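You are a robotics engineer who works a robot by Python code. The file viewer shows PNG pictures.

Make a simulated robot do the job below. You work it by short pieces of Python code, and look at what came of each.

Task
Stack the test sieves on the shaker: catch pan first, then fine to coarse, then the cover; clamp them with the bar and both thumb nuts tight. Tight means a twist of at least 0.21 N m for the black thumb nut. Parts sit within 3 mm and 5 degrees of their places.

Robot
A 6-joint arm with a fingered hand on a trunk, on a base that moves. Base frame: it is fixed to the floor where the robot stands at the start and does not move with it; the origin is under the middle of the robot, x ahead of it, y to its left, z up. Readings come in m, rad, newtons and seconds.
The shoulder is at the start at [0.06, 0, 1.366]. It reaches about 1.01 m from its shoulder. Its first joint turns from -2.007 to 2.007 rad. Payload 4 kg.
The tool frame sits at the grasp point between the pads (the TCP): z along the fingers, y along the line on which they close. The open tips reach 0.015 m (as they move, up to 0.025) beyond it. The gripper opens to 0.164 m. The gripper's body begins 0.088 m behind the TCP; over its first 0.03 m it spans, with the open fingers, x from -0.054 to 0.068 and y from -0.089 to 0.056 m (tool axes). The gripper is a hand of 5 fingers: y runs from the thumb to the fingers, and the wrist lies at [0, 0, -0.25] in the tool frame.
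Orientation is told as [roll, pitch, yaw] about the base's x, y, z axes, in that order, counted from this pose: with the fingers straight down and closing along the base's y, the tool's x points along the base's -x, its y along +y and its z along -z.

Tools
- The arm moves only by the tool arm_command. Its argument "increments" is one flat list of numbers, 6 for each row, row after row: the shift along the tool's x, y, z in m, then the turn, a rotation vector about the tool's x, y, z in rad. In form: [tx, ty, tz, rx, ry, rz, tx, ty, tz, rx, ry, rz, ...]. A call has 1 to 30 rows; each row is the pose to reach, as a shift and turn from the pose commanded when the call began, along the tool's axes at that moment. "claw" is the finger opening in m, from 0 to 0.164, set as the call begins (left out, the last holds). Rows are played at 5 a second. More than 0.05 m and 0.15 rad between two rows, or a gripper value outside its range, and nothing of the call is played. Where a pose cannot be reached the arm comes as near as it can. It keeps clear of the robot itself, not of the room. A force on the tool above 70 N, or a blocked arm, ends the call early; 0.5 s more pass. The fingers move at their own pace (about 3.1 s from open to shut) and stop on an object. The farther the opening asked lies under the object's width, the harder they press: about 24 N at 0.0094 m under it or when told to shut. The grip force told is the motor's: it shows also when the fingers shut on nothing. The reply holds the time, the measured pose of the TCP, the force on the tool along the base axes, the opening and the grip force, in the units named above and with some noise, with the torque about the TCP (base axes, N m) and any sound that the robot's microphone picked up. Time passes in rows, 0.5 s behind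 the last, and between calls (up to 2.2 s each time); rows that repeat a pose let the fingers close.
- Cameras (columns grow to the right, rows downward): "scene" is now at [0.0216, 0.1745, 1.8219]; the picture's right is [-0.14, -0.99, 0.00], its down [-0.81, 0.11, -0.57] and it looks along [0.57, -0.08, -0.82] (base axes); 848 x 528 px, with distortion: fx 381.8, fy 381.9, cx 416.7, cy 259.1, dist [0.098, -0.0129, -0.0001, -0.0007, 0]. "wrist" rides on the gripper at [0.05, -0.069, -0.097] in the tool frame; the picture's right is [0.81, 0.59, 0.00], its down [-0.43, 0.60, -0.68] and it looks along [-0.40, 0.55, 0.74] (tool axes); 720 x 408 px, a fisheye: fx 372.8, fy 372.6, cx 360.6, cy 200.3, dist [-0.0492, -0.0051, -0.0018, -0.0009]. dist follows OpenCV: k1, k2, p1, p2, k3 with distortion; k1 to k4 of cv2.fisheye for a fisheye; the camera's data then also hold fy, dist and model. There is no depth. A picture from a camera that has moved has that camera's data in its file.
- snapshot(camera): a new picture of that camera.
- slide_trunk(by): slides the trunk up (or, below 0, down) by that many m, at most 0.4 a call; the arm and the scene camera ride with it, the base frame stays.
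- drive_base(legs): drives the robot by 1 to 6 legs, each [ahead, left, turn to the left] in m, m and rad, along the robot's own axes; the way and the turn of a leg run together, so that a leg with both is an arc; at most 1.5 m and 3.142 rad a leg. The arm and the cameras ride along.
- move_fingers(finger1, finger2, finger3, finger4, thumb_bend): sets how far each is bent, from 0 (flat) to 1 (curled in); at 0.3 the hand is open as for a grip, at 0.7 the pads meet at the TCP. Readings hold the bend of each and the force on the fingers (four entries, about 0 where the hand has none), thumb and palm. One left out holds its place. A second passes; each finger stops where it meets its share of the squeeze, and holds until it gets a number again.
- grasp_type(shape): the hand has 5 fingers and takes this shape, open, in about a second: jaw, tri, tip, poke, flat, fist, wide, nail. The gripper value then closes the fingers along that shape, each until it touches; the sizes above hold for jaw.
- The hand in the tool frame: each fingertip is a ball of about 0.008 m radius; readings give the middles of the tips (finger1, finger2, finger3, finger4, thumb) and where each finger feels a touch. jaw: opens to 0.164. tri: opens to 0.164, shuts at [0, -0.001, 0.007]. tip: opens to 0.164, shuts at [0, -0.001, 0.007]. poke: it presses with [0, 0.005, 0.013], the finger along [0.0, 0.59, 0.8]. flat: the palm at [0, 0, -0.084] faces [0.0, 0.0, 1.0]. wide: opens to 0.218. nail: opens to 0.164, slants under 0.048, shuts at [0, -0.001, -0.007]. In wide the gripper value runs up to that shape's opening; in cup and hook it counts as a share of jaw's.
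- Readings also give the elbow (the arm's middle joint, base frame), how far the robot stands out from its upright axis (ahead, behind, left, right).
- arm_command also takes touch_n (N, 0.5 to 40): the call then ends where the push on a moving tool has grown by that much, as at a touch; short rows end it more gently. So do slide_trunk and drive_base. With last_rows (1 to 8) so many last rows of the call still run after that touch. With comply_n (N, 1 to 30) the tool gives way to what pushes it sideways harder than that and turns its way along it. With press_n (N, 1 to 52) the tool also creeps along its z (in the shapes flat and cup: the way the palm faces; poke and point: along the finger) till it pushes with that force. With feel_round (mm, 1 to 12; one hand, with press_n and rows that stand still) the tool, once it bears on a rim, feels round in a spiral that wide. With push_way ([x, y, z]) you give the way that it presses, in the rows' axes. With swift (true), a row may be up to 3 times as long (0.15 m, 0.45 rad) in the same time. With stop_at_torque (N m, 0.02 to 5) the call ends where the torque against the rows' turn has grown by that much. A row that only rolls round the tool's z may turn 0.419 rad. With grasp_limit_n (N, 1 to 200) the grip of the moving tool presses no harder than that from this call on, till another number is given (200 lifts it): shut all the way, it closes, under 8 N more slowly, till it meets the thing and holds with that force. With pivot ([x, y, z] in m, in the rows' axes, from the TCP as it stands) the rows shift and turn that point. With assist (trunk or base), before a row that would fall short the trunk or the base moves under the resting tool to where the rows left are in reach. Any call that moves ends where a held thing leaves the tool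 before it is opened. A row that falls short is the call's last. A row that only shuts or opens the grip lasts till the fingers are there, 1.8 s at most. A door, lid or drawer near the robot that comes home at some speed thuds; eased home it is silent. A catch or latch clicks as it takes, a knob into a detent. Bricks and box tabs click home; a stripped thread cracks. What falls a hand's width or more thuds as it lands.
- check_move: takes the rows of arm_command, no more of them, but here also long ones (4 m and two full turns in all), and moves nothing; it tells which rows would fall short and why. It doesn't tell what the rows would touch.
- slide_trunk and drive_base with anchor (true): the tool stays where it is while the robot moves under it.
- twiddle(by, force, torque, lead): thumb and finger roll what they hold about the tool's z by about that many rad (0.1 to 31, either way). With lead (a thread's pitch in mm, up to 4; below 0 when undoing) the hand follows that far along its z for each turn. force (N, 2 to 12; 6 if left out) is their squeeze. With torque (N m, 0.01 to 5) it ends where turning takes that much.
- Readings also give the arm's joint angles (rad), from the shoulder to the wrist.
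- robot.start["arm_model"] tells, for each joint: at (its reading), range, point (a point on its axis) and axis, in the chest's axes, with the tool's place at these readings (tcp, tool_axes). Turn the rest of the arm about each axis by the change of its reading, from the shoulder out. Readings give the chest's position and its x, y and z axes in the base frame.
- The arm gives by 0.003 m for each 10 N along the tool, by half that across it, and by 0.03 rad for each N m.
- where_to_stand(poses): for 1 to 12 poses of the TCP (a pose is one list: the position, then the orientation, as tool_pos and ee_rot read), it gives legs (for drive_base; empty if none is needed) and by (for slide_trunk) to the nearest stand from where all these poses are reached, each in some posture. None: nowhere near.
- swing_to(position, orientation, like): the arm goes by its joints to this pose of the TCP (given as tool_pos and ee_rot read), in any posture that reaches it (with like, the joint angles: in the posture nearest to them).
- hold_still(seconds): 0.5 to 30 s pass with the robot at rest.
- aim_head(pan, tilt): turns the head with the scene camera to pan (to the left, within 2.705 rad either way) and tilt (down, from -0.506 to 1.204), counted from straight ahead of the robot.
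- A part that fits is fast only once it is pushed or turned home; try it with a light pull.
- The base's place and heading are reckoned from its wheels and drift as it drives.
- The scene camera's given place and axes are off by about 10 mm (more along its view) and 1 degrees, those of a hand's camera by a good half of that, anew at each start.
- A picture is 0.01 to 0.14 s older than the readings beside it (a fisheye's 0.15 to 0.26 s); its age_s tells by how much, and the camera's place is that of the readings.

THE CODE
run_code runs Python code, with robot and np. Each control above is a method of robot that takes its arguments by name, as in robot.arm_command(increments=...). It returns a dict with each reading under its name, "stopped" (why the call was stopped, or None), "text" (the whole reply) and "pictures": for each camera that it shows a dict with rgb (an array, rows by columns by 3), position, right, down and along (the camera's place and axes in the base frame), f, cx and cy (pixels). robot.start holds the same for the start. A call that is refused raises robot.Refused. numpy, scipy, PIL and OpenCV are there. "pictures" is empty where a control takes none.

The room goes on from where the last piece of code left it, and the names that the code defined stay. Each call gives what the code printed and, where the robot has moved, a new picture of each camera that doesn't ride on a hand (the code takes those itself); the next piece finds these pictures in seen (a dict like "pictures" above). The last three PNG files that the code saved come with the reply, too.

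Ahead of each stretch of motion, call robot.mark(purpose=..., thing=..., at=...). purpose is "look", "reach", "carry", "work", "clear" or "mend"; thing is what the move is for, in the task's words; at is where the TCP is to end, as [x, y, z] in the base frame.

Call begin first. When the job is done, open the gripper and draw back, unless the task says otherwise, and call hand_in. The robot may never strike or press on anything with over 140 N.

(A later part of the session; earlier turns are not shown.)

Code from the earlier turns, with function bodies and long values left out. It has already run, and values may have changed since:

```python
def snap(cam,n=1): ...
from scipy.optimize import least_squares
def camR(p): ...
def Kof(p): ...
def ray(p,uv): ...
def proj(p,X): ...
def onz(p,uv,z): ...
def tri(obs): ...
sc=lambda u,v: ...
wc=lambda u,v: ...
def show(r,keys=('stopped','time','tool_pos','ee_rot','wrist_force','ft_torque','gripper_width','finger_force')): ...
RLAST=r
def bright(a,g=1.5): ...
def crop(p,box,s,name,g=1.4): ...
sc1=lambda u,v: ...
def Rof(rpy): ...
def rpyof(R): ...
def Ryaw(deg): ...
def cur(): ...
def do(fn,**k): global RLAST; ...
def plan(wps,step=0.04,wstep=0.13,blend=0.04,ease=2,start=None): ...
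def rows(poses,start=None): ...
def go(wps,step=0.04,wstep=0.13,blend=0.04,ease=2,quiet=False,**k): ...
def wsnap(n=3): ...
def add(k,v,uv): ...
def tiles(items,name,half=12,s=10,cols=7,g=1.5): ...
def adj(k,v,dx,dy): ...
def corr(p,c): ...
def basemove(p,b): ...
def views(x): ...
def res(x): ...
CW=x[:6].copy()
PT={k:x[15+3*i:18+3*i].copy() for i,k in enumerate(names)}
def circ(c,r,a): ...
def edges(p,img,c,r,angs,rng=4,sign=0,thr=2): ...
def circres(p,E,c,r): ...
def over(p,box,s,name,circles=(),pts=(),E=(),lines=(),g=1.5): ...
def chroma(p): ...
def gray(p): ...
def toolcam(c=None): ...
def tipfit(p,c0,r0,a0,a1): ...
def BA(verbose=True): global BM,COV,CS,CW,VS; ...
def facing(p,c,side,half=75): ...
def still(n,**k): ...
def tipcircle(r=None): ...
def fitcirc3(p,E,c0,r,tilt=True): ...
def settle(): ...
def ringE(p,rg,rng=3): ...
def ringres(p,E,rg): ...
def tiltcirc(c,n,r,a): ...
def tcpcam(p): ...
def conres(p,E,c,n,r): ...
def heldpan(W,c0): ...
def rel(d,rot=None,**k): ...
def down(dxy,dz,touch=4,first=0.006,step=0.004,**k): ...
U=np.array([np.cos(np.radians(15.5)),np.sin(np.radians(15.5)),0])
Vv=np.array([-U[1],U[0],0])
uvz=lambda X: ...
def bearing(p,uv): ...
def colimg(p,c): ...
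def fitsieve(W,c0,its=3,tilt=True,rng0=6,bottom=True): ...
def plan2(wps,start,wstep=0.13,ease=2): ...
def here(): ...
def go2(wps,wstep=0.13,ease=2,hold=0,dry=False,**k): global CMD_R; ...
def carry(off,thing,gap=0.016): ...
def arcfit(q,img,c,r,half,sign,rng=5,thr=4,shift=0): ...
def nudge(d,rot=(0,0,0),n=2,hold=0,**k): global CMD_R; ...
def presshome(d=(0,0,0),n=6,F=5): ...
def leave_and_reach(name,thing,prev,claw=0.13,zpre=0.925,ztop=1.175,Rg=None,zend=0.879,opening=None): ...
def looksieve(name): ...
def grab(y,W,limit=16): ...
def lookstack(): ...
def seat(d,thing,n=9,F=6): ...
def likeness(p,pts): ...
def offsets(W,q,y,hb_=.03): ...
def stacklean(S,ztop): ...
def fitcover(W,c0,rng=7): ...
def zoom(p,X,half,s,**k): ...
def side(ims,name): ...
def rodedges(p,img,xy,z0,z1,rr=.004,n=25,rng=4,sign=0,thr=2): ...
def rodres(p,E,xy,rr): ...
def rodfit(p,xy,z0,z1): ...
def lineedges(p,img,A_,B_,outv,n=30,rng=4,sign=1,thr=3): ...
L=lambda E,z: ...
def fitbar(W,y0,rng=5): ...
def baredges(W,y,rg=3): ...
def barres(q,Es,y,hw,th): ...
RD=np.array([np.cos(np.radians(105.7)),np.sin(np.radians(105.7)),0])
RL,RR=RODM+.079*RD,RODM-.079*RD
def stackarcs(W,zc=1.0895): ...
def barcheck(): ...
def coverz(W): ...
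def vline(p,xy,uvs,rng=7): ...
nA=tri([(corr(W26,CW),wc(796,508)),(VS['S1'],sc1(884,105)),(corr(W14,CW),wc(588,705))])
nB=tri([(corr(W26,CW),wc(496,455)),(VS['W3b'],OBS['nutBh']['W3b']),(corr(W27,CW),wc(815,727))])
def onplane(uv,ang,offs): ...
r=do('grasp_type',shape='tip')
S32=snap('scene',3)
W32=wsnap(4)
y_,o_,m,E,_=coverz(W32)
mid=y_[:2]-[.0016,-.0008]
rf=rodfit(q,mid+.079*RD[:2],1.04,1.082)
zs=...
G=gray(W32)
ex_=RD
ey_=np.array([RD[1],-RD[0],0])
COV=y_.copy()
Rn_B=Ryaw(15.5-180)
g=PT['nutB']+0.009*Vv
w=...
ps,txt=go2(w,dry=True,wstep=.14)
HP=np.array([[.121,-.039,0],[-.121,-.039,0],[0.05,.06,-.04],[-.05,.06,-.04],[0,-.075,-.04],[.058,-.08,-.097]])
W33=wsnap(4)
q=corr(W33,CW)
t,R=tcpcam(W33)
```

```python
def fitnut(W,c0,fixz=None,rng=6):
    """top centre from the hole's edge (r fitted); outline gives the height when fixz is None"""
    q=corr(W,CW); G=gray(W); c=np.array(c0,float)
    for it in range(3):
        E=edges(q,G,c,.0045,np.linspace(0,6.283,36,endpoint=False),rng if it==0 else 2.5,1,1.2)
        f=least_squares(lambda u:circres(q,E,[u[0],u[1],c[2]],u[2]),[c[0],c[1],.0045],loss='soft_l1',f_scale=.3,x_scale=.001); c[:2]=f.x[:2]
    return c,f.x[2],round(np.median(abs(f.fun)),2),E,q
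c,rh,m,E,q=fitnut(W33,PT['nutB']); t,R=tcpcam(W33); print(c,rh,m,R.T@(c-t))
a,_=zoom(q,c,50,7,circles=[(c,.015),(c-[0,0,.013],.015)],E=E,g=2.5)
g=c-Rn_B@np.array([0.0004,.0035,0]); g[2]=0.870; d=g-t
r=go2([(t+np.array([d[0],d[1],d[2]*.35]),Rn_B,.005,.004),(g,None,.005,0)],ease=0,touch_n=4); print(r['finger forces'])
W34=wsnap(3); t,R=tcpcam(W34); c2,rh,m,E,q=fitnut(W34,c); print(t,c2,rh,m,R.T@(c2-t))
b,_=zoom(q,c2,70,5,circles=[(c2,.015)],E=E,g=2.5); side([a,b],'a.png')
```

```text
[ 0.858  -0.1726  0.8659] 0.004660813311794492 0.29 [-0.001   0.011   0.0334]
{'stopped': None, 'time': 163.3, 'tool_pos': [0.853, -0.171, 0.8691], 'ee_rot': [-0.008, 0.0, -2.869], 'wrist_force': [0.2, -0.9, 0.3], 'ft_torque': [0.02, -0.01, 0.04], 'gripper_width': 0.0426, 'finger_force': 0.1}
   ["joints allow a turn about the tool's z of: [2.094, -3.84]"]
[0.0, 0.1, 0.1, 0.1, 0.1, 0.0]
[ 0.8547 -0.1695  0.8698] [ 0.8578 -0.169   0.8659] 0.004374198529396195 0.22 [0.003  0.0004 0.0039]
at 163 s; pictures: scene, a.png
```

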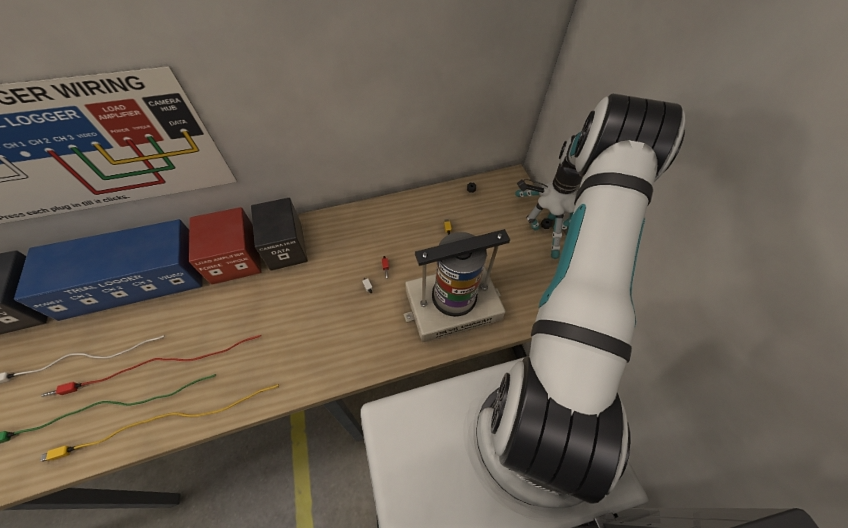

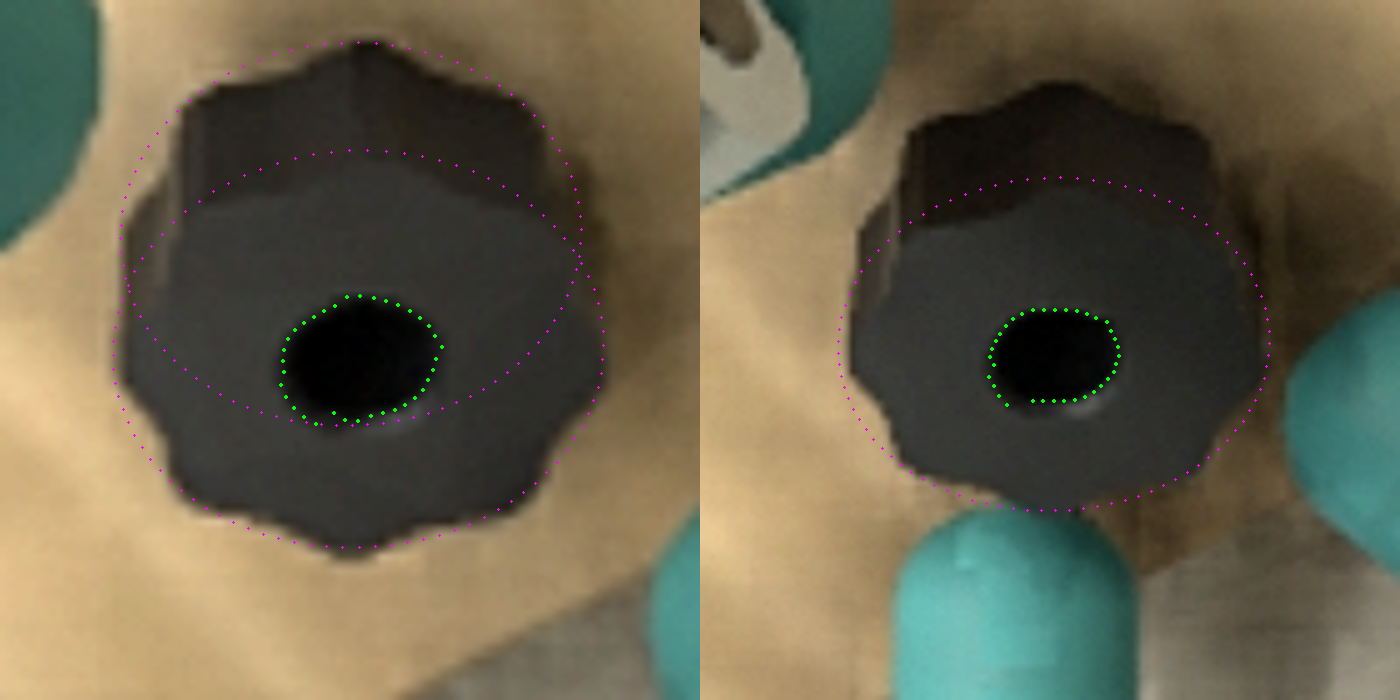

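```python
r=still(2,claw=0.012,grasp_limit_n=8); show(r); print(r['finger forces'],r['fingertips'])
def nutoutline(W,c0,rng=5):
    """fit top centre in the tool frame by hole + lobed outline"""
    q=toolcam(CW); q['rgb']=W['rgb']; G=gray(W); c=np.array(c0,float)
    for it in range(3):
        E=edges(q,G,c,.0047,np.linspace(0,6.283,36,endpoint=False),rng if it==0 else 2.5,1,1.2)
        f=least_squares(lambda u:circres(q,E,[u[0],u[1],c[2]],u[2]),[c[0],c[1],.0045],loss='soft_l1',f_scale=.3,x_scale=.001); c[:2]=f.x[:2]
    return c,f.x[2],E,q
def tips3(r=None):
    T=np.array((r or RLAST)['fingertips'])[[1,2,4]]; f=least_squares(lambda y:np.hypot(T[:,0]-y[0],T[:,1]-y[1])-y[2],[0,0,.02]); return f.x
print(tips3())
W35=wsnap(4); t,R=tcpcam(W35); print(t,rpyof(R))
ims=[]
for z in(.002,.005):
    c,rh,E,qt=nutoutline(W35,[.001,.001,z],8); print(c,rh); ims.append(zoom(qt,c,70,5,circles=[(c,.015),(c+[0,0,.013],.015)],E=E,g=2.5)[0])
side(ims,'a.png')
```

```text
{'stopped': None, 'time': 164.8, 'tool_pos': [0.853, -0.1713, 0.8688], 'ee_rot': [-0.008, 0.002, -2.869], 'wrist_force': [-0.7, 0.6, 0.2], 'ft_torque': [-0.01, 0.02, -0.01], 'gripper_width': 0.0253, 'finger_force': 7.8}
   ['mean force: [-0.01, 0.11, 0.35]', 'touch: [-, [0.0096, 0.0121, 0.0058], [-0.0071, 0.0123, 0.0068], -, [-0.0008, -0.0148, 0.0056]]', "joints allow a turn about the tool's z of: [2.094, -3.84]"]
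[0.1, 4.4, 4.3, 0.0, 6.9, 0.1] [[0.1015, -0.0334, -0.0013], [0.0129, 0.0171, 0.0067], [-0.0121, 0.0156, 0.0078], [-0.1012, -0.0333, -0.0012], [0.0001, -0.0182, 0.0064]]
[0.0013 0.0013 0.0196]
[ 0.8548 -0.1698  0.8695] [-0.0071  0.0028 -2.8718]
[0.0017 0.0013 0.002 ] 0.0045440962340760295
[0.0002 0.0035 0.005 ] 0.004687585057876974
at 165 s; pictures: scene, a.png
```

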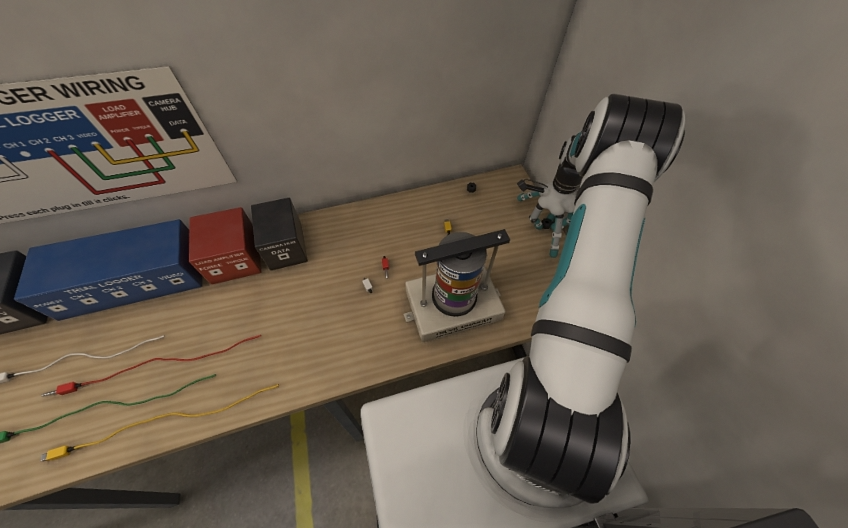

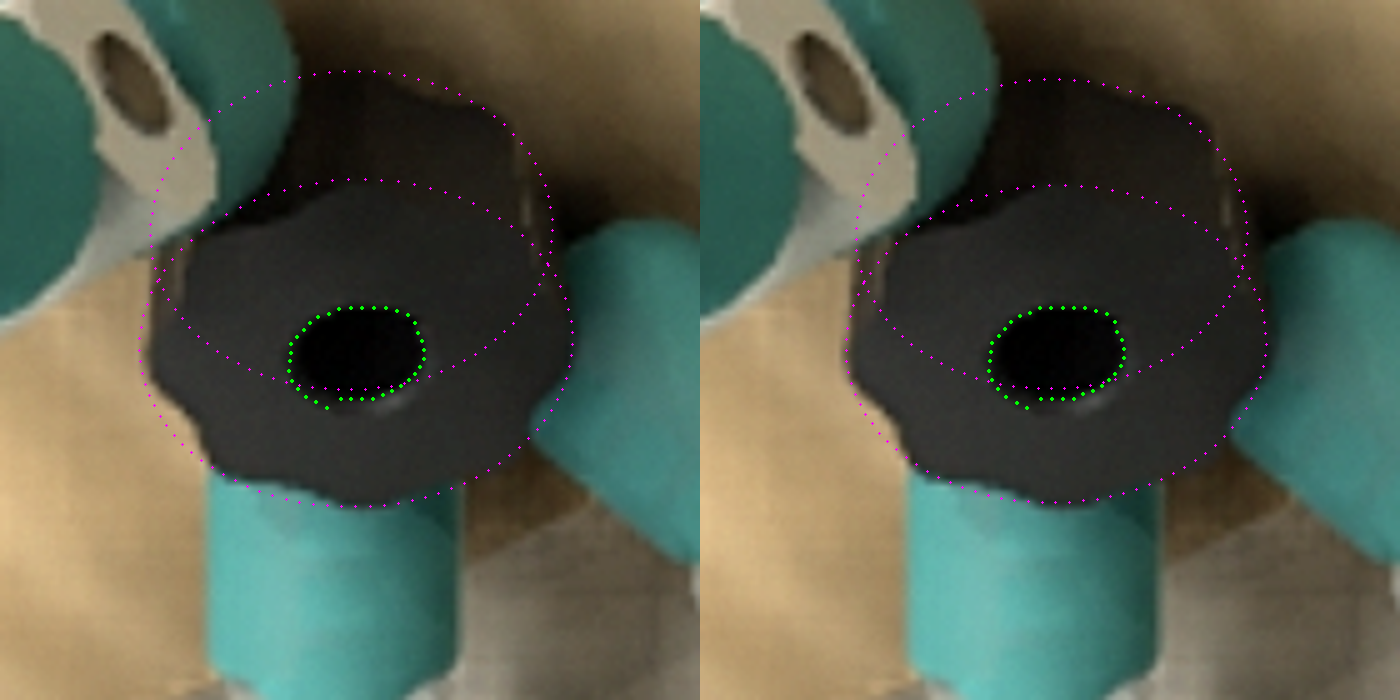

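```python
OFFN=np.array([.001,.0023,.0036]); NH=.0195
CMD_R=Rof([-.005,.002,np.radians(-164.5)])
ROD={'R':np.array([.6324,.034,1.1195]),'L':np.array([.5897,.1862,1.1195])}
t,R=here(); g=ROD['R']+[0,0,.016+NH]-Rn_B@OFFN
w=[(t+0.012*Vv+[0,0,.04],None,.02,.02),(0.755*U-0.29*Vv+[0,0,1.175],Rn_B,.045,.05),(np.r_[g[:2],1.175],None,.04,.012),(g,None,.015,0)]
ps,txt=go2(w,dry=True); print(len(ps),txt.split('\n')[0])
robot.mark(purpose='carry',thing='thumb nut',at=list(g-[0,0,.016]))
go2(w); settle(); print(RLAST['finger forces'],tips3(),RLAST['text'].split('\n')[4])
W36=wsnap(4); q=corr(W36,CW); t,R=tcpcam(W36); print(t,rpyof(R))
c,rh,E,qt=nutoutline(W36,OFFN,5); print(c,rh)
over(q,(0,0,720,408),2,'a.png',[(ROD['R'],.003),(t+R@c,.015),(COV,.05)])
zoom(q,ROD['R'],60,9,circles=[(ROD['R'],.003),(ROD['R']-[0,0,.007],.005)],g=2.2)[0].save('b.png')
```

```text
17 every row is in reach
{'stopped': None, 'time': 169.2, 'tool_pos': [0.6333, 0.0351, 1.1567], 'ee_rot': [-0.001, 0.0, -2.868], 'wrist_force': [0.9, -0.5, -0.8], 'ft_torque': [-0.02, 0.03, -0.01], 'gripper_width': 0.0254, 'finger_force': 7.4}
   ['touch: [-, [0.0098, 0.0126, 0.0064], [-0.0064, 0.0133, 0.0077], -, [-0.0009, -0.014, 0.0058]]', "joints allow a turn about the tool's z of: [1.745, -4.189]"]
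[0.1, 4.6, 4.7, 0.0, 6.5, 0.1] [0.0004 0.0017 0.0199] mean force: [0.02, -0.15, -0.07]
[0.6335 0.0352 1.1563] [-0.0006  0.0012 -2.8696]
[0.0007 0.0024 0.0036] 0.004599080948079277
at 170 s; pictures: scene, a.png, b.png
```

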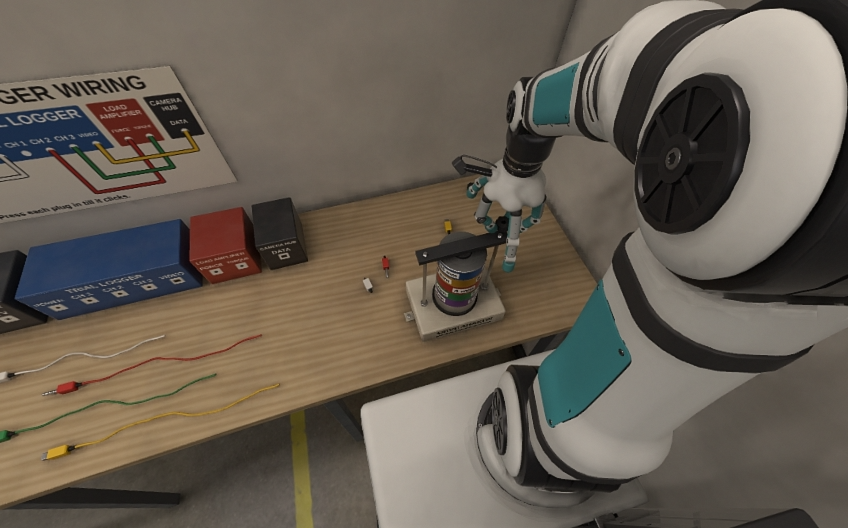

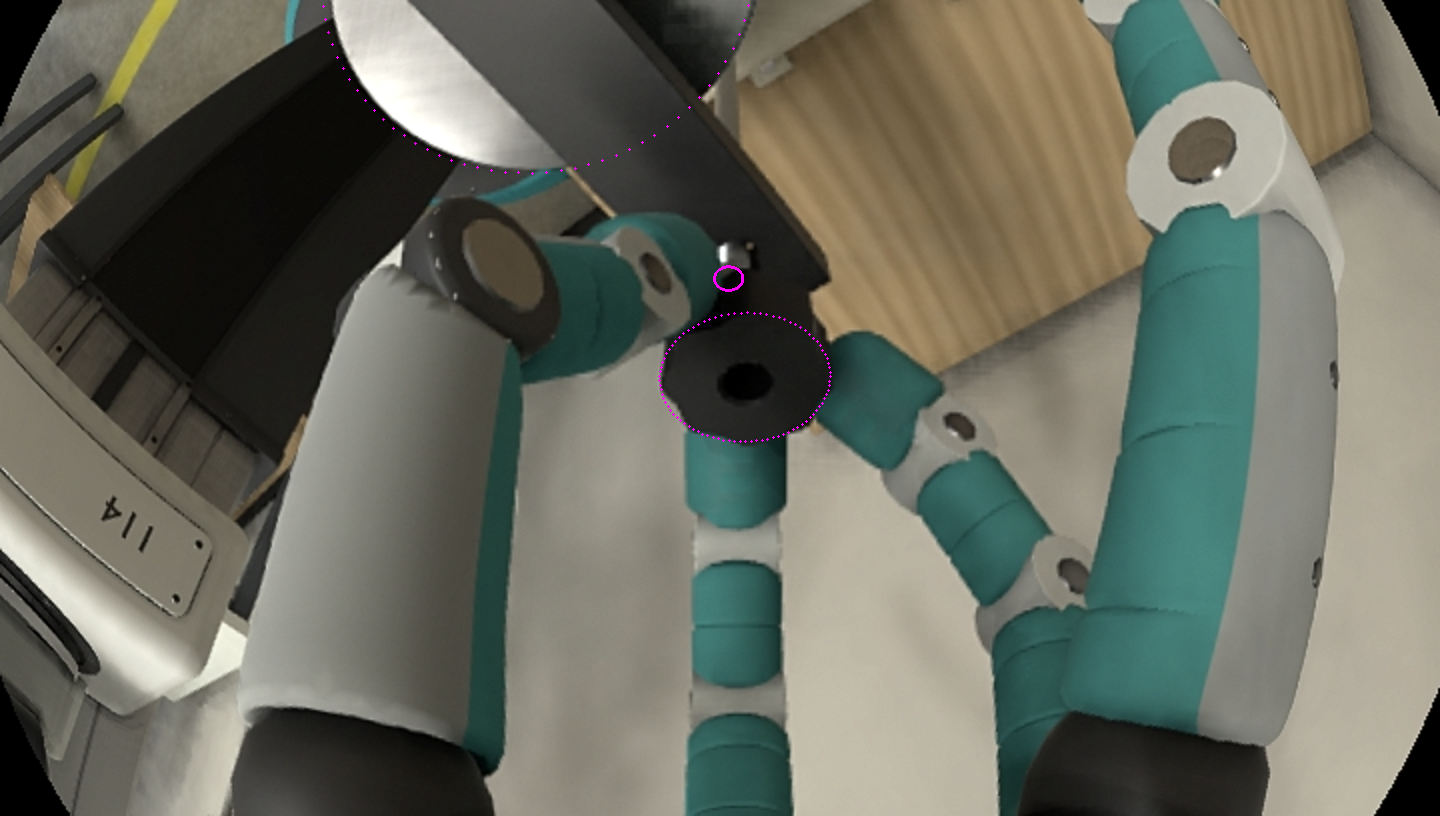

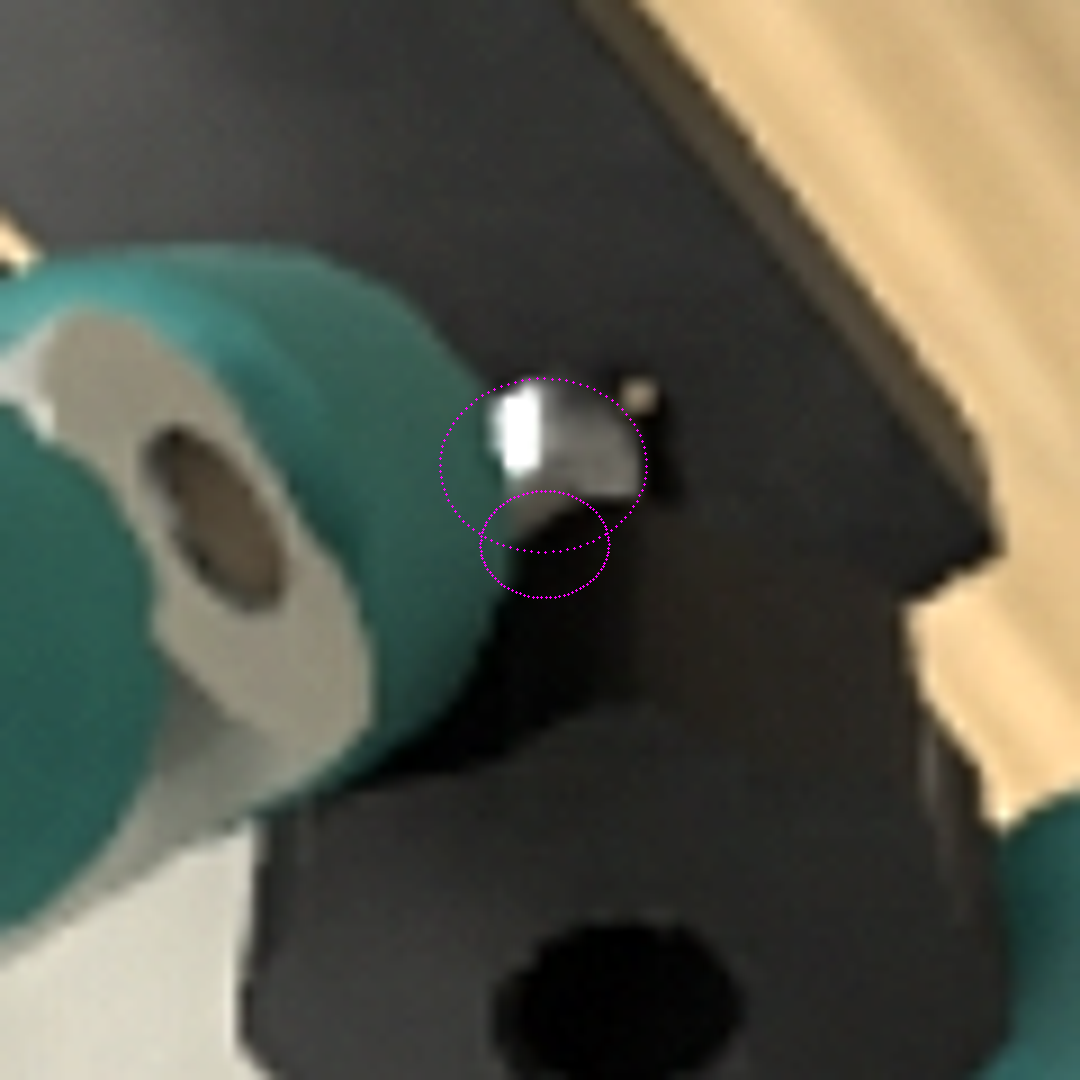

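```python
def covarc(W,c0,spans,rng=5):
    q=corr(W,CW); G=gray(W); y=np.array(c0,float)
    for it in range(2):
        A_=np.radians(np.arange(0,360,2.)); uv=proj(q,circ(y,.05,A_)); keep=np.zeros(len(A_),bool)
        for (u0,v0,u1,v1) in spans: keep|=(uv[:,0]>u0)&(uv[:,0]<u1)&(uv[:,1]>v0)&(uv[:,1]<v1)
        E=edges(q,G,y,.05,A_[keep],rng if it==0 else 2,0,5)
        f=least_squares(lambda u:np.r_[conres(q,E,u,[0,0,1],.05)],y,loss='cauchy',f_scale=.15,x_scale=.001); y=f.x
    return y,round(np.median(abs(f.fun)),3),E
yc,m,E=covarc(W36,COV,[(160,4,280,90),(354,4,380,42)]); print(yc,m,len(E),yc-COV)
box=zoom(q,ROD['R'],60,9)[1]
zt_=yc[2]+.030
near=onz(q,(box[0]+555/9-.45,box[1]+487/9-.45),zt_); dd=near-q['position']; dd[2]=0; dd/=np.linalg.norm(dd); print('tip by near edge',near+.003*dd)
print('tip by cover',yc[:2]-[.0016,-.0008]-.079*RD[:2])
print('rod azimuth',rodfit(q,ROD['R'][:2],1.02,1.045)[:4])
print('nut bottom',t+R@(c+[0,0,NH]),'tips',t+R@np.r_[tips3()[:2],.023])
over(q,(150,0,450,160),4,'a.png',[(yc,.05)],E=np.vstack([E,rodfit(q,ROD['R'][:2],1.02,1.045)[4][:,:2]]))
```

```text
[0.6142 0.1081 1.0884] 0.074 57 [ 0.0013 -0.0003 -0.0017]
tip by near edge [0.6327 0.0334 1.1184]
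tip by cover [0.634  0.0329]
rod azimuth (array([0.0013, 0.0029]), array([ 0.9415, -0.3371]), np.float64(0.1), 26)
nut bottom [0.6349 0.0331 1.1332] tips [0.6343 0.0337 1.1333]
at 170 s; pictures: a.png
```

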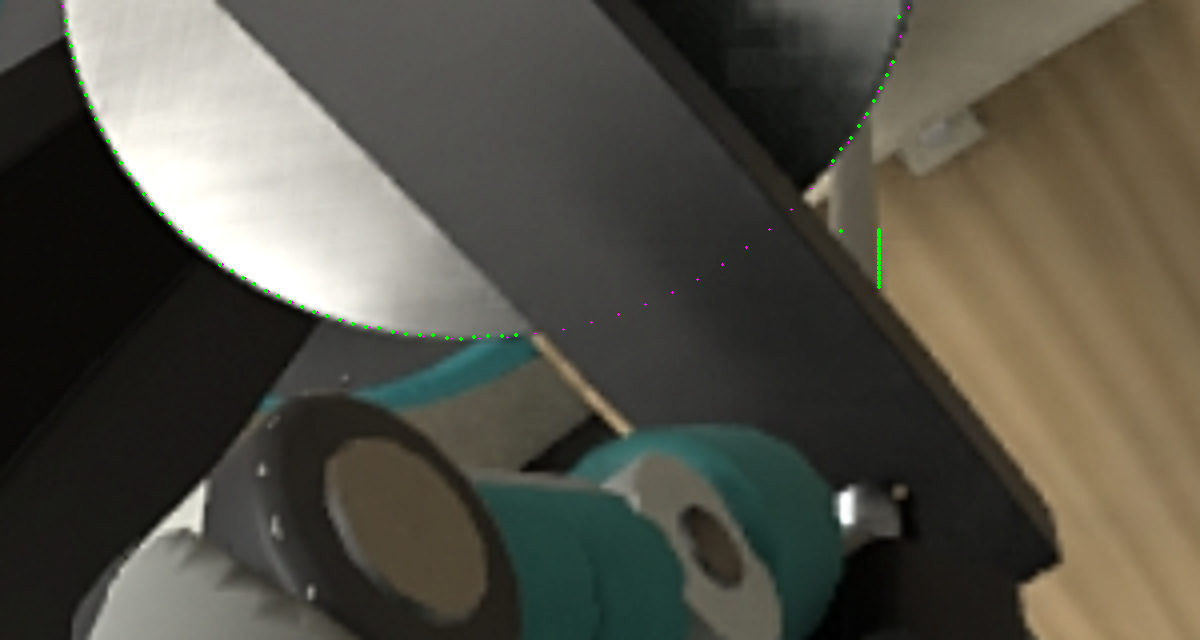

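```python
r=nudge([-0.0018,0.0001,-0.0105],n=3,hold=1)
W37=wsnap(3); t,R=tcpcam(W37); yc,m,E=covarc(W37,yc,[(140,4,270,110),(354,4,385,42)]); c,rh,_,_=nutoutline(W37,OFFN,4); q=corr(W37,CW)
rf=rodedges(q,gray(W37),ROD['R'][:2],1.02,1.05,sign=1); print(t,'cover',yc,m,'nut bottom',t+R@(c+[0,0,NH]),'rod side',np.median(rodres(q,rf[rf[:,2]==1],ROD['R'][:2],.004)))
robot.mark(purpose='work',thing='thumb nut',at=[t[0],t[1],1.135])
r=do('arm_command',increments=[0.]*6*8,press_n=3,comply_n=1); show(r); print('sank',t[2]-here()[0][2],r['finger forces'])
W38=wsnap(3); t,R=tcpcam(W38); yc,m,E=covarc(W38,yc,[(140,4,270,110),(354,4,385,42)]); c,rh,E2,qt=nutoutline(W38,OFFN,4)
print(t,'cover',yc,m,'nut',c,'bottom',t+R@(c+[0,0,NH]),'above tip',(t+R@(c+[0,0,NH]))[2]-yc[2]-.030)
zoom(qt,c+[0,0,.008],70,8,E=E2,g=2.5)[0].save('a.png')
S38=snap('scene',4); crop(S38,(470,200,540,270),12,'b.png',2)
```

```text
{'stopped': None, 'time': 170.8, 'tool_pos': [0.6296, 0.0363, 1.1467], 'ee_rot': [-0.001, 0.0, -2.869], 'wrist_force': [-0.7, 0.1, 0.1], 'ft_torque': [0.0, 0.02, -0.01], 'gripper_width': 0.0254, 'finger_force': 8.3}
   ['touch: [-, [0.0084, 0.0121, 0.0055], [-0.0071, 0.0136, 0.0067], -, [-0.0014, -0.0149, 0.0065]]', "joints allow a turn about the tool's z of: [1.745, -4.189]"]
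[0.6302 0.0366 1.1456] cover [0.6134 0.1078 1.0877] 0.066 nut bottom [0.6314 0.0344 1.1225] rod side -0.31469378291550804
{'stopped': None, 'time': 172.7, 'tool_pos': [0.6304, 0.0361, 1.1386], 'ee_rot': [0.001, 0.001, -2.869], 'wrist_force': [0.9, -0.8, 2.0], 'ft_torque': [0.0, -0.02, 0.04], 'gripper_width': 0.0255, 'finger_force': 7.3}
   ['mean force: [-0.03, -0.03, 0.05]', 'touch: [-, [0.0102, 0.0119, 0.0063], [-0.0068, 0.0133, 0.0066], -, [-0.0012, -0.0136, 0.0062]]', "joints allow a turn about the tool's z of: [1.745, -4.189]"]
sank 0.006737421897611284 [0.0, 4.9, 5.4, 0.1, 6.4, 0.0]
[0.6309 0.0366 1.1388] cover [0.6135 0.1082 1.0875] 0.087 nut [0.0005 0.0026 0.0036] bottom [0.6321 0.0342 1.1158] above tip -0.0017619607484404554
at 173 s; pictures: scene, a.png, b.png
```

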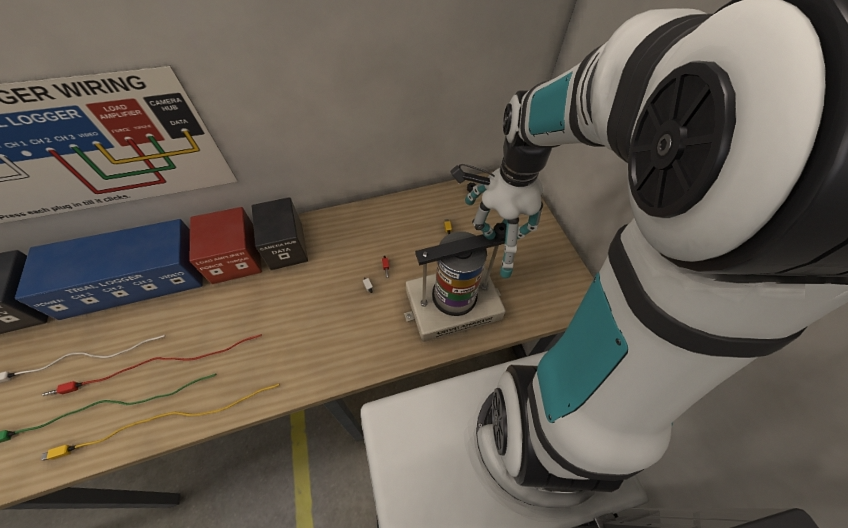

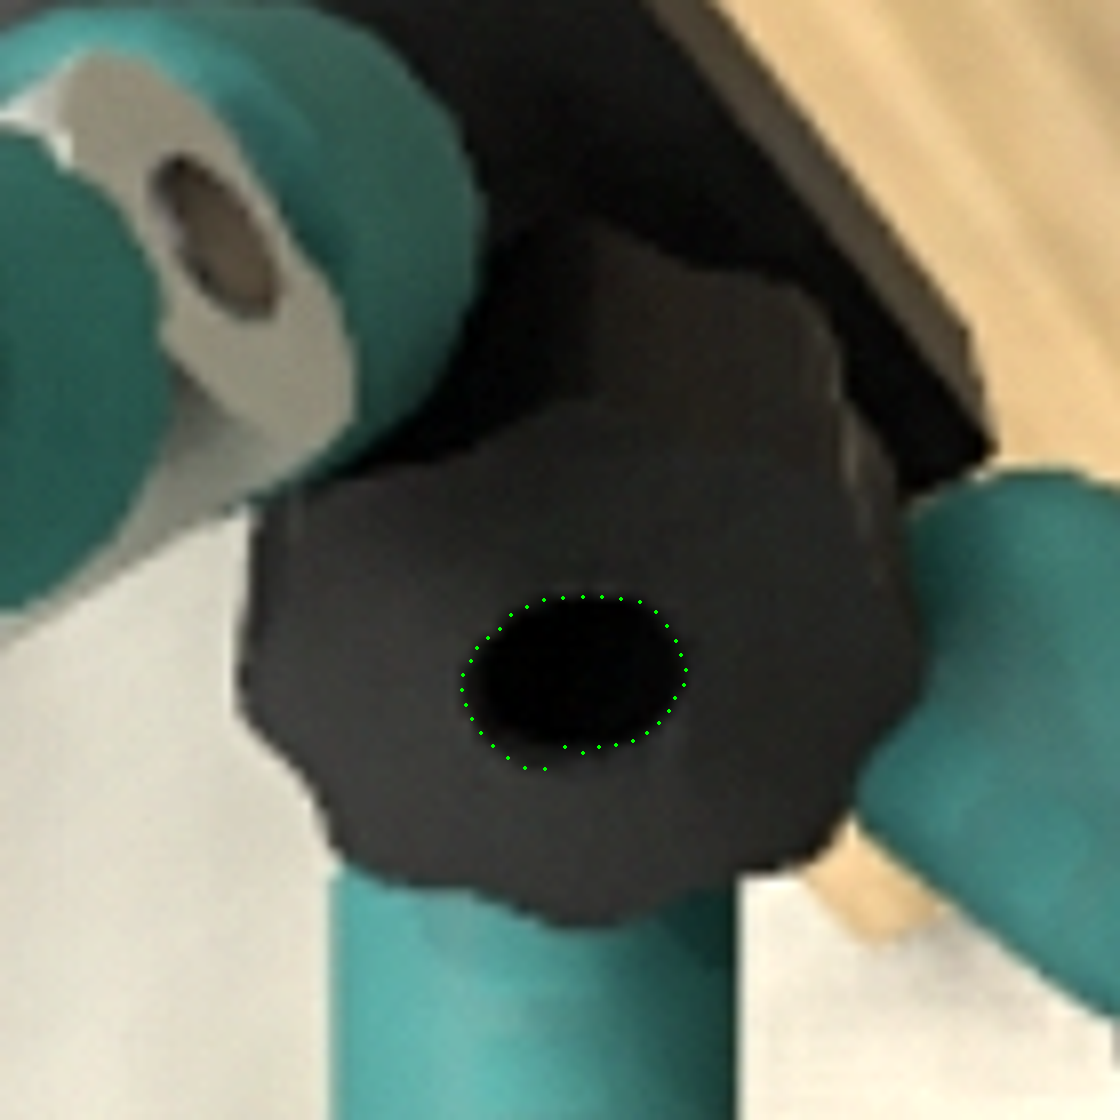

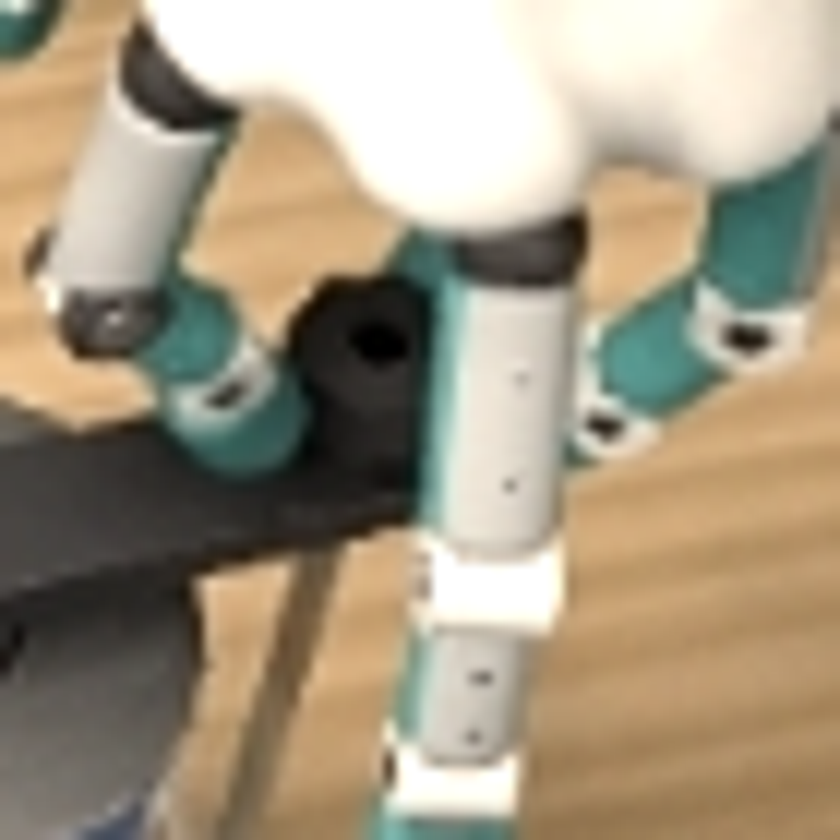

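```python
piv=[*tips3()[:2],0.0]; print(piv)
inc=[]
for a in(0,0,.1,.3,.55,.8,1.05,1.3,1.5,1.6): inc+=[0,0,0,0,0,a]
t0=here()[0]
r=do('arm_command',increments=[float(x) for x in inc],press_n=3,pivot=[float(x) for x in piv],stop_at_torque=0.15); show(r); print('sank',t0[2]-here()[0][2],r['finger forces'])
CMD_R=None
W39=wsnap(3); t,R=tcpcam(W39); c,rh,E2,qt=nutoutline(W39,OFFN,4); print(t,rpyof(R),c,t+R@c)
over(corr(W39,CW),(0,0,720,408),2,'a.png',[(yc,.05)],g=2)
S39=snap('scene',4); crop(S39,(470,200,540,270),12,'b.png',2)
```

```text
[np.float64(0.0006243504261702203), np.float64(0.0015805471542472002), 0.0]
{'stopped': None, 'time': 175.0, 'tool_pos': [0.6331, 0.0367, 1.1366], 'ee_rot': [0.004, 0.003, 1.812], 'wrist_force': [-0.7, 0.7, 2.6], 'ft_torque': [0.03, 0.01, 0.01], 'gripper_width': 0.0254, 'finger_force': 7.5}
   ['touch: [-, [0.0106, 0.0119, 0.0053], [-0.0079, 0.0129, 0.0075], -, [-0.0012, -0.0127, 0.0056]]', "joints allow a turn about the tool's z of: [0.175, -5.76]"]
sank 0.0024047467390022614 [0.1, 4.8, 4.5, 0.1, 6.3, 0.1]
[0.6326 0.036  1.1364] [0.0046 0.0035 1.8118] [0.0002 0.0038 0.0036] [0.629  0.0349 1.1329]
at 175 s; pictures: scene, a.png, b.png
```

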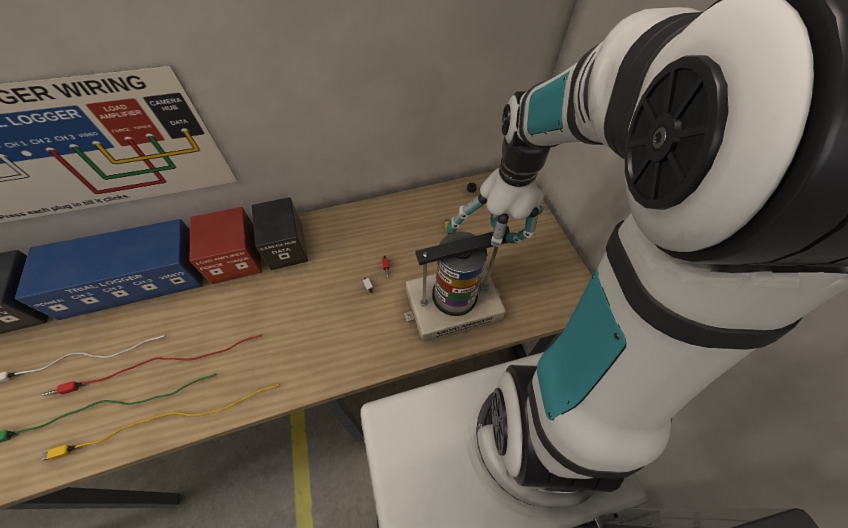

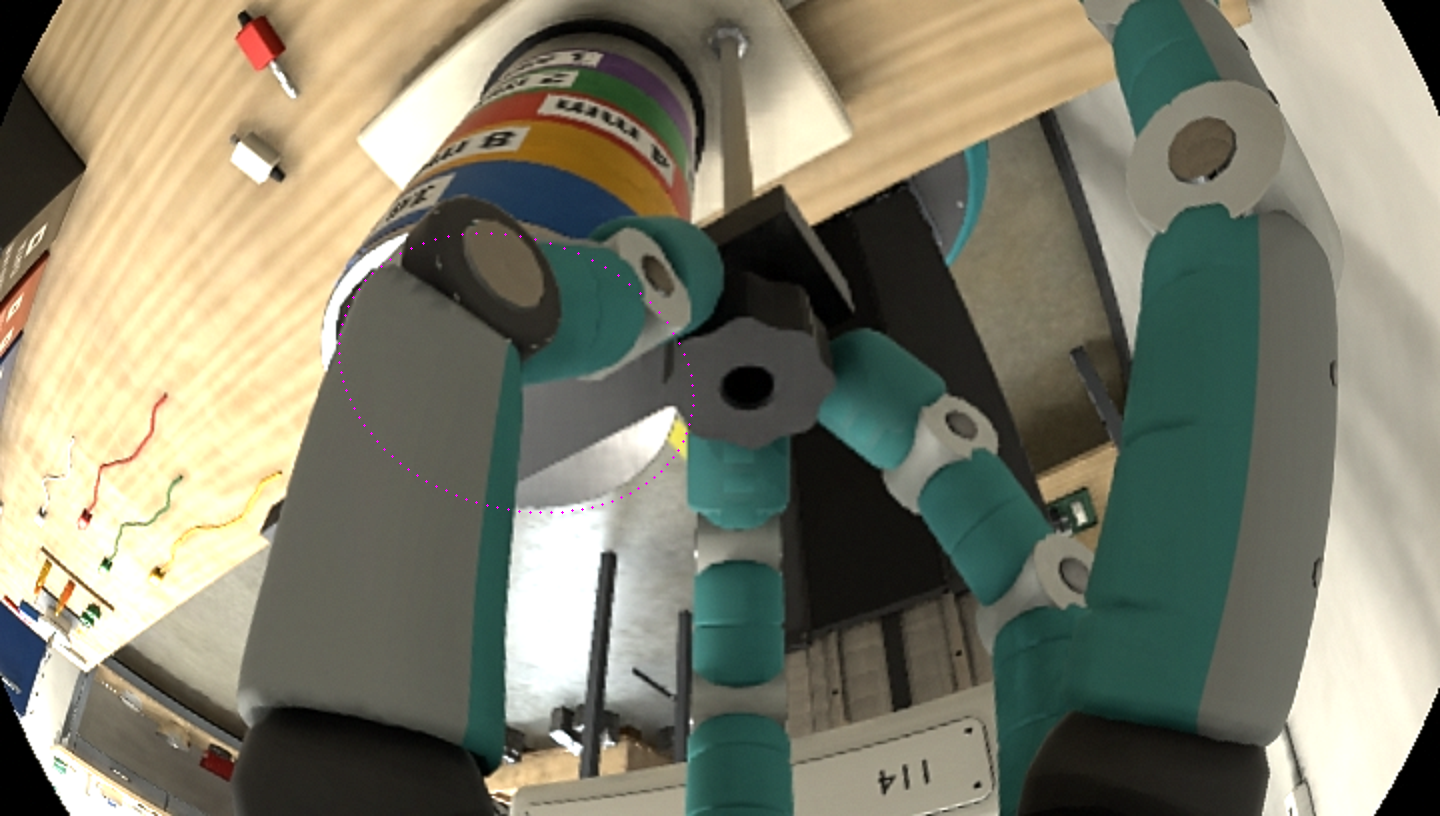

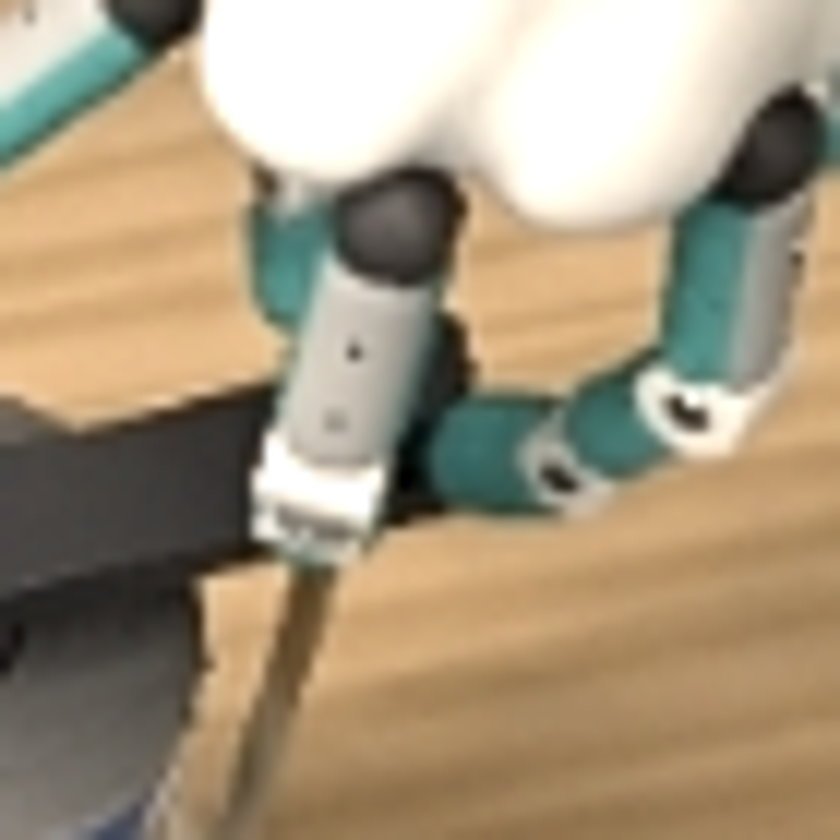

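```python
def nutstate(lab='',n=3):
    W=wsnap(n); t,R=tcpcam(W); c,rh,E2,qt=nutoutline(W,OFFN,7); print(lab,'tcp',t,rpyof(R),'nut',c,round(rh,4)); return W,c,E2,qt
W40,c,_,_=nutstate('before')
r=do('twiddle',by=6.3,force=6,torque=0.1,lead=1.25); print(r['text'])
W41,c,E2,qt=nutstate('after')
over(corr(W41,CW),(0,0,720,408),2,'a.png',[(yc,.05)],g=2)
```

```text
before tcp [0.6326 0.036  1.1364] [0.0046 0.0035 1.8118] nut [0.0002 0.0038 0.0036] 0.0051
time: 220.4
tool_pos: [0.6319, 0.0346, 1.1351]
ee_rot: [0.01, -0.003, -1.342]
wrist_force: [0.1, -0.3, -0.5]
mean force: [-0.32, -0.11, -0.23]
ft_torque: [-0.04, 0.0, 0.01]
gripper_width: 0.0372
finger_force: 0.1
shape: tip
bend: [0.0, 0.61, 0.61, 0.0, 0.61]
finger forces: [0.0, 0.0, 0.1, 0.1, 0.1, 0.0]
fingertips: [[0.111, -0.0363, -0.0095], [0.0168, 0.0214, 0.006], [-0.0152, 0.0215, 0.0057], [-0.1117, -0.0361, -0.0095], [0.0009, -0.0267, 0.0067]]
joint angles: [0.307, 0.01, 0.0, 2.297, 0.0, 0.822, -0.278]
elbow: [0.3024, 0.0492, 1.6263]
trunk travel left (down, up): [-0.804, 0.186]
robot x, y, heading: [0.1996, 0.0379, 0.261]
stands out: [0.476, 0.33, 0.308, 0.308]
chest position: [0.2005, 0.0378, 1.2754]
chest axes: [[0.9667, 0.2558, -0.0007], [-0.2558, 0.9667, -0.0005], [0.0005, 0.0007, 1.0]]
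head pan, tilt: [-0.278, 1.002]
fingers rolled: 6.301
strokes: 6
after tcp [0.6296 0.0354 1.1351] [ 0.0102 -0.0031 -1.3434] nut [-0.0012  0.003   0.0036] 0.0045
at 220 s; pictures: scene, a.png
```

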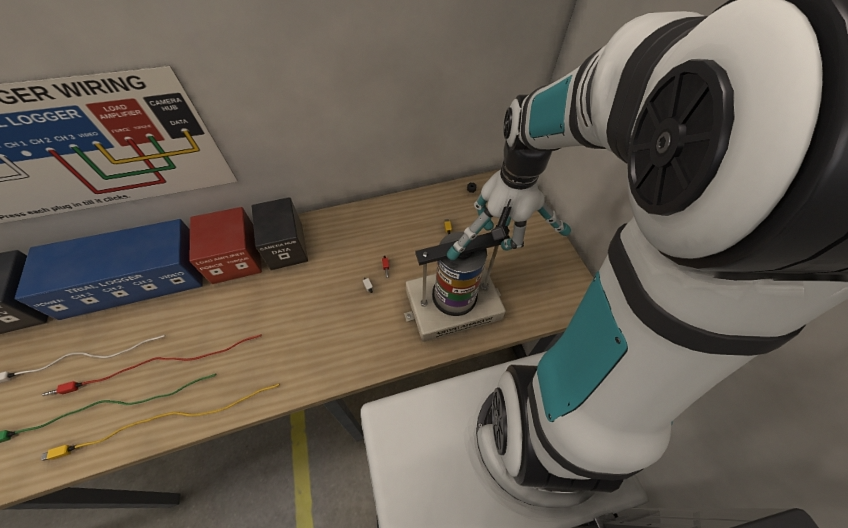

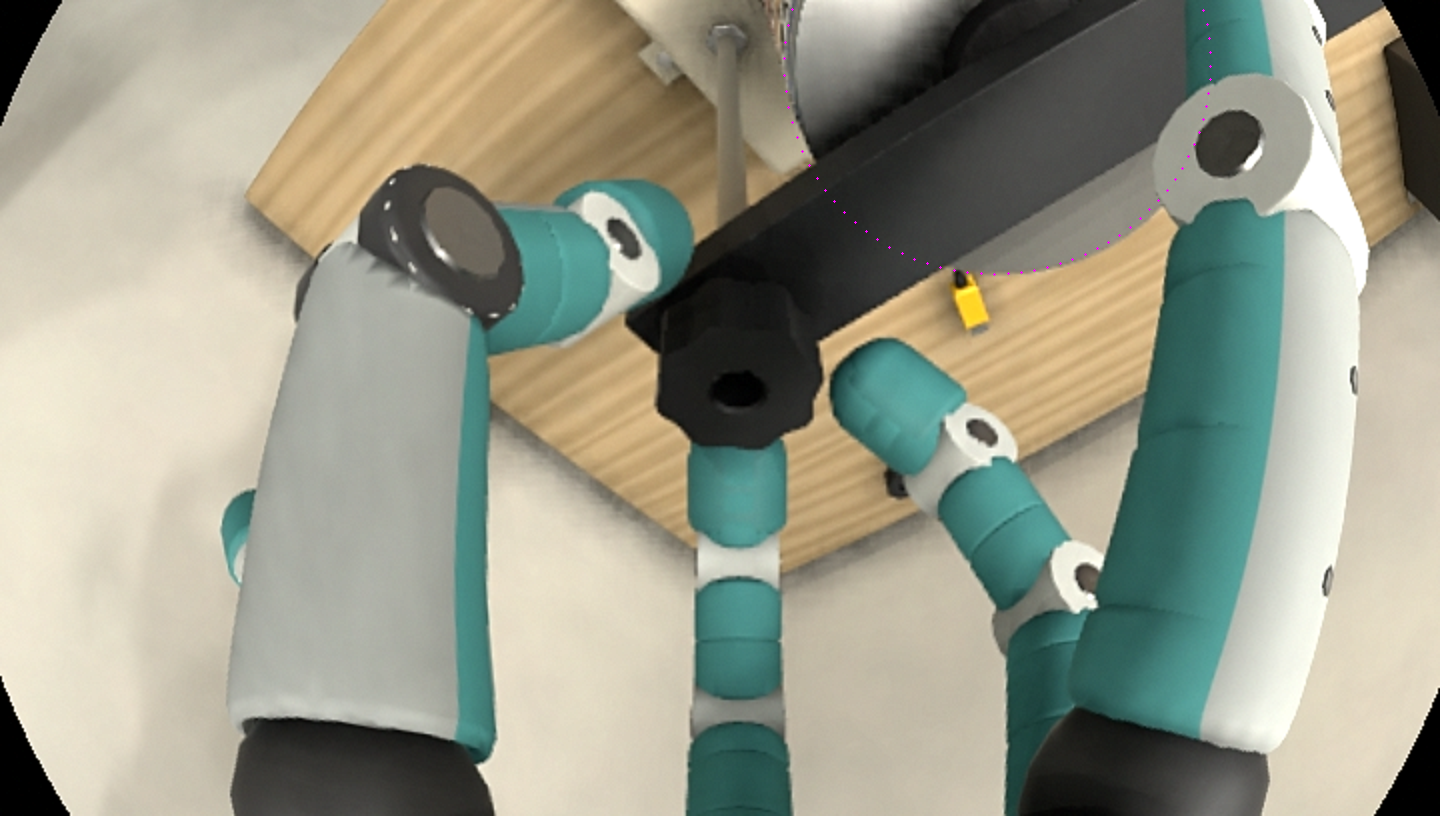

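```python
q=corr(W41,CW); t,R=tcpcam(W41)
yc,m,E=covarc(W41,COV+[0,0,-.001],[(385,4,410,76),(485,95,578,150)]); print('cover',yc,m,len(E))
rod=yc[:2]-[.0016,-.0008]-.079*RD[:2]; rf=rodfit(q,rod,0.97,1.06); print(rod,rf[:4]); rod=rod+rf[0][0]*rf[1]
def nutz(W,c,rod):
    q=corr(W,CW); u=proj(toolcam(CW),c); d=ray(q,u); o=np.array(q['position']); s=((rod-o[:2])@d[:2])/(d[:2]@d[:2]); return o+s*d
X=nutz(W41,c,rod); print('nut top',X,'above cover',X[2]-yc[2],'in tool',R.T@(X-t))
ex_=RD; ey_=np.array([RD[1],-RD[0],0]); G=gray(W41); M=np.c_[ex_,ey_]
for z in(.0215,.0235):
    b0=np.r_[rod+.079*RD[:2],yc[2]+z]
    Ef=lineedges(q,G,b0-.058*ex_+.014*ey_,b0+.015*ex_+.014*ey_,ey_,25,7,1); En=lineedges(q,G,b0-.05*ex_-.014*ey_,b0+.01*ex_-.014*ey_,-ey_,20,7,-1,1)
    a,b=[(onz(q,E_,b0[2])-b0)@M for E_ in(Ef,En)]; print(z,np.polyfit(a[:,0],a[:,1],1),np.polyfit(b[:,0],b[:,1],1))
over(q,(290,0,610,250),4,'a.png',[(yc,.05),(X,.015),(X-[0,0,.013],.015)],E=np.vstack([E,Ef,En]),g=2)
S41=snap('scene',4); crop(S41,(405,205,535,285),10,'b.png',2)
print(robot.check_move(increments=[0,0,0,0,0,3.1])['text'])
```

```text
cover [0.6117 0.1092 1.0907] 0.093 40
[0.6314 0.034 ] (array([0.0014, 0.0037]), array([0.3761, 0.9266]), np.float64(0.1), 28)
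nut top [0.632  0.0353 1.1325] above cover 0.04184407414583258 in tool [-0.0007  0.0022  0.0025]
0.0215 [-0.0046  0.0148] [ 0.0077 -0.013 ]
0.0235 [-0.0069  0.0132] [ 0.007 -0.014]
every row is in reach
fingertips at the last pose, as now bent (base frame): [[0.694, -0.063, 1.146], [0.613, 0.013, 1.129], [0.605, 0.043, 1.129], [0.636, 0.151, 1.144], [0.656, 0.042, 1.128]]
at 220 s; pictures: scene, a.png, b.png
```

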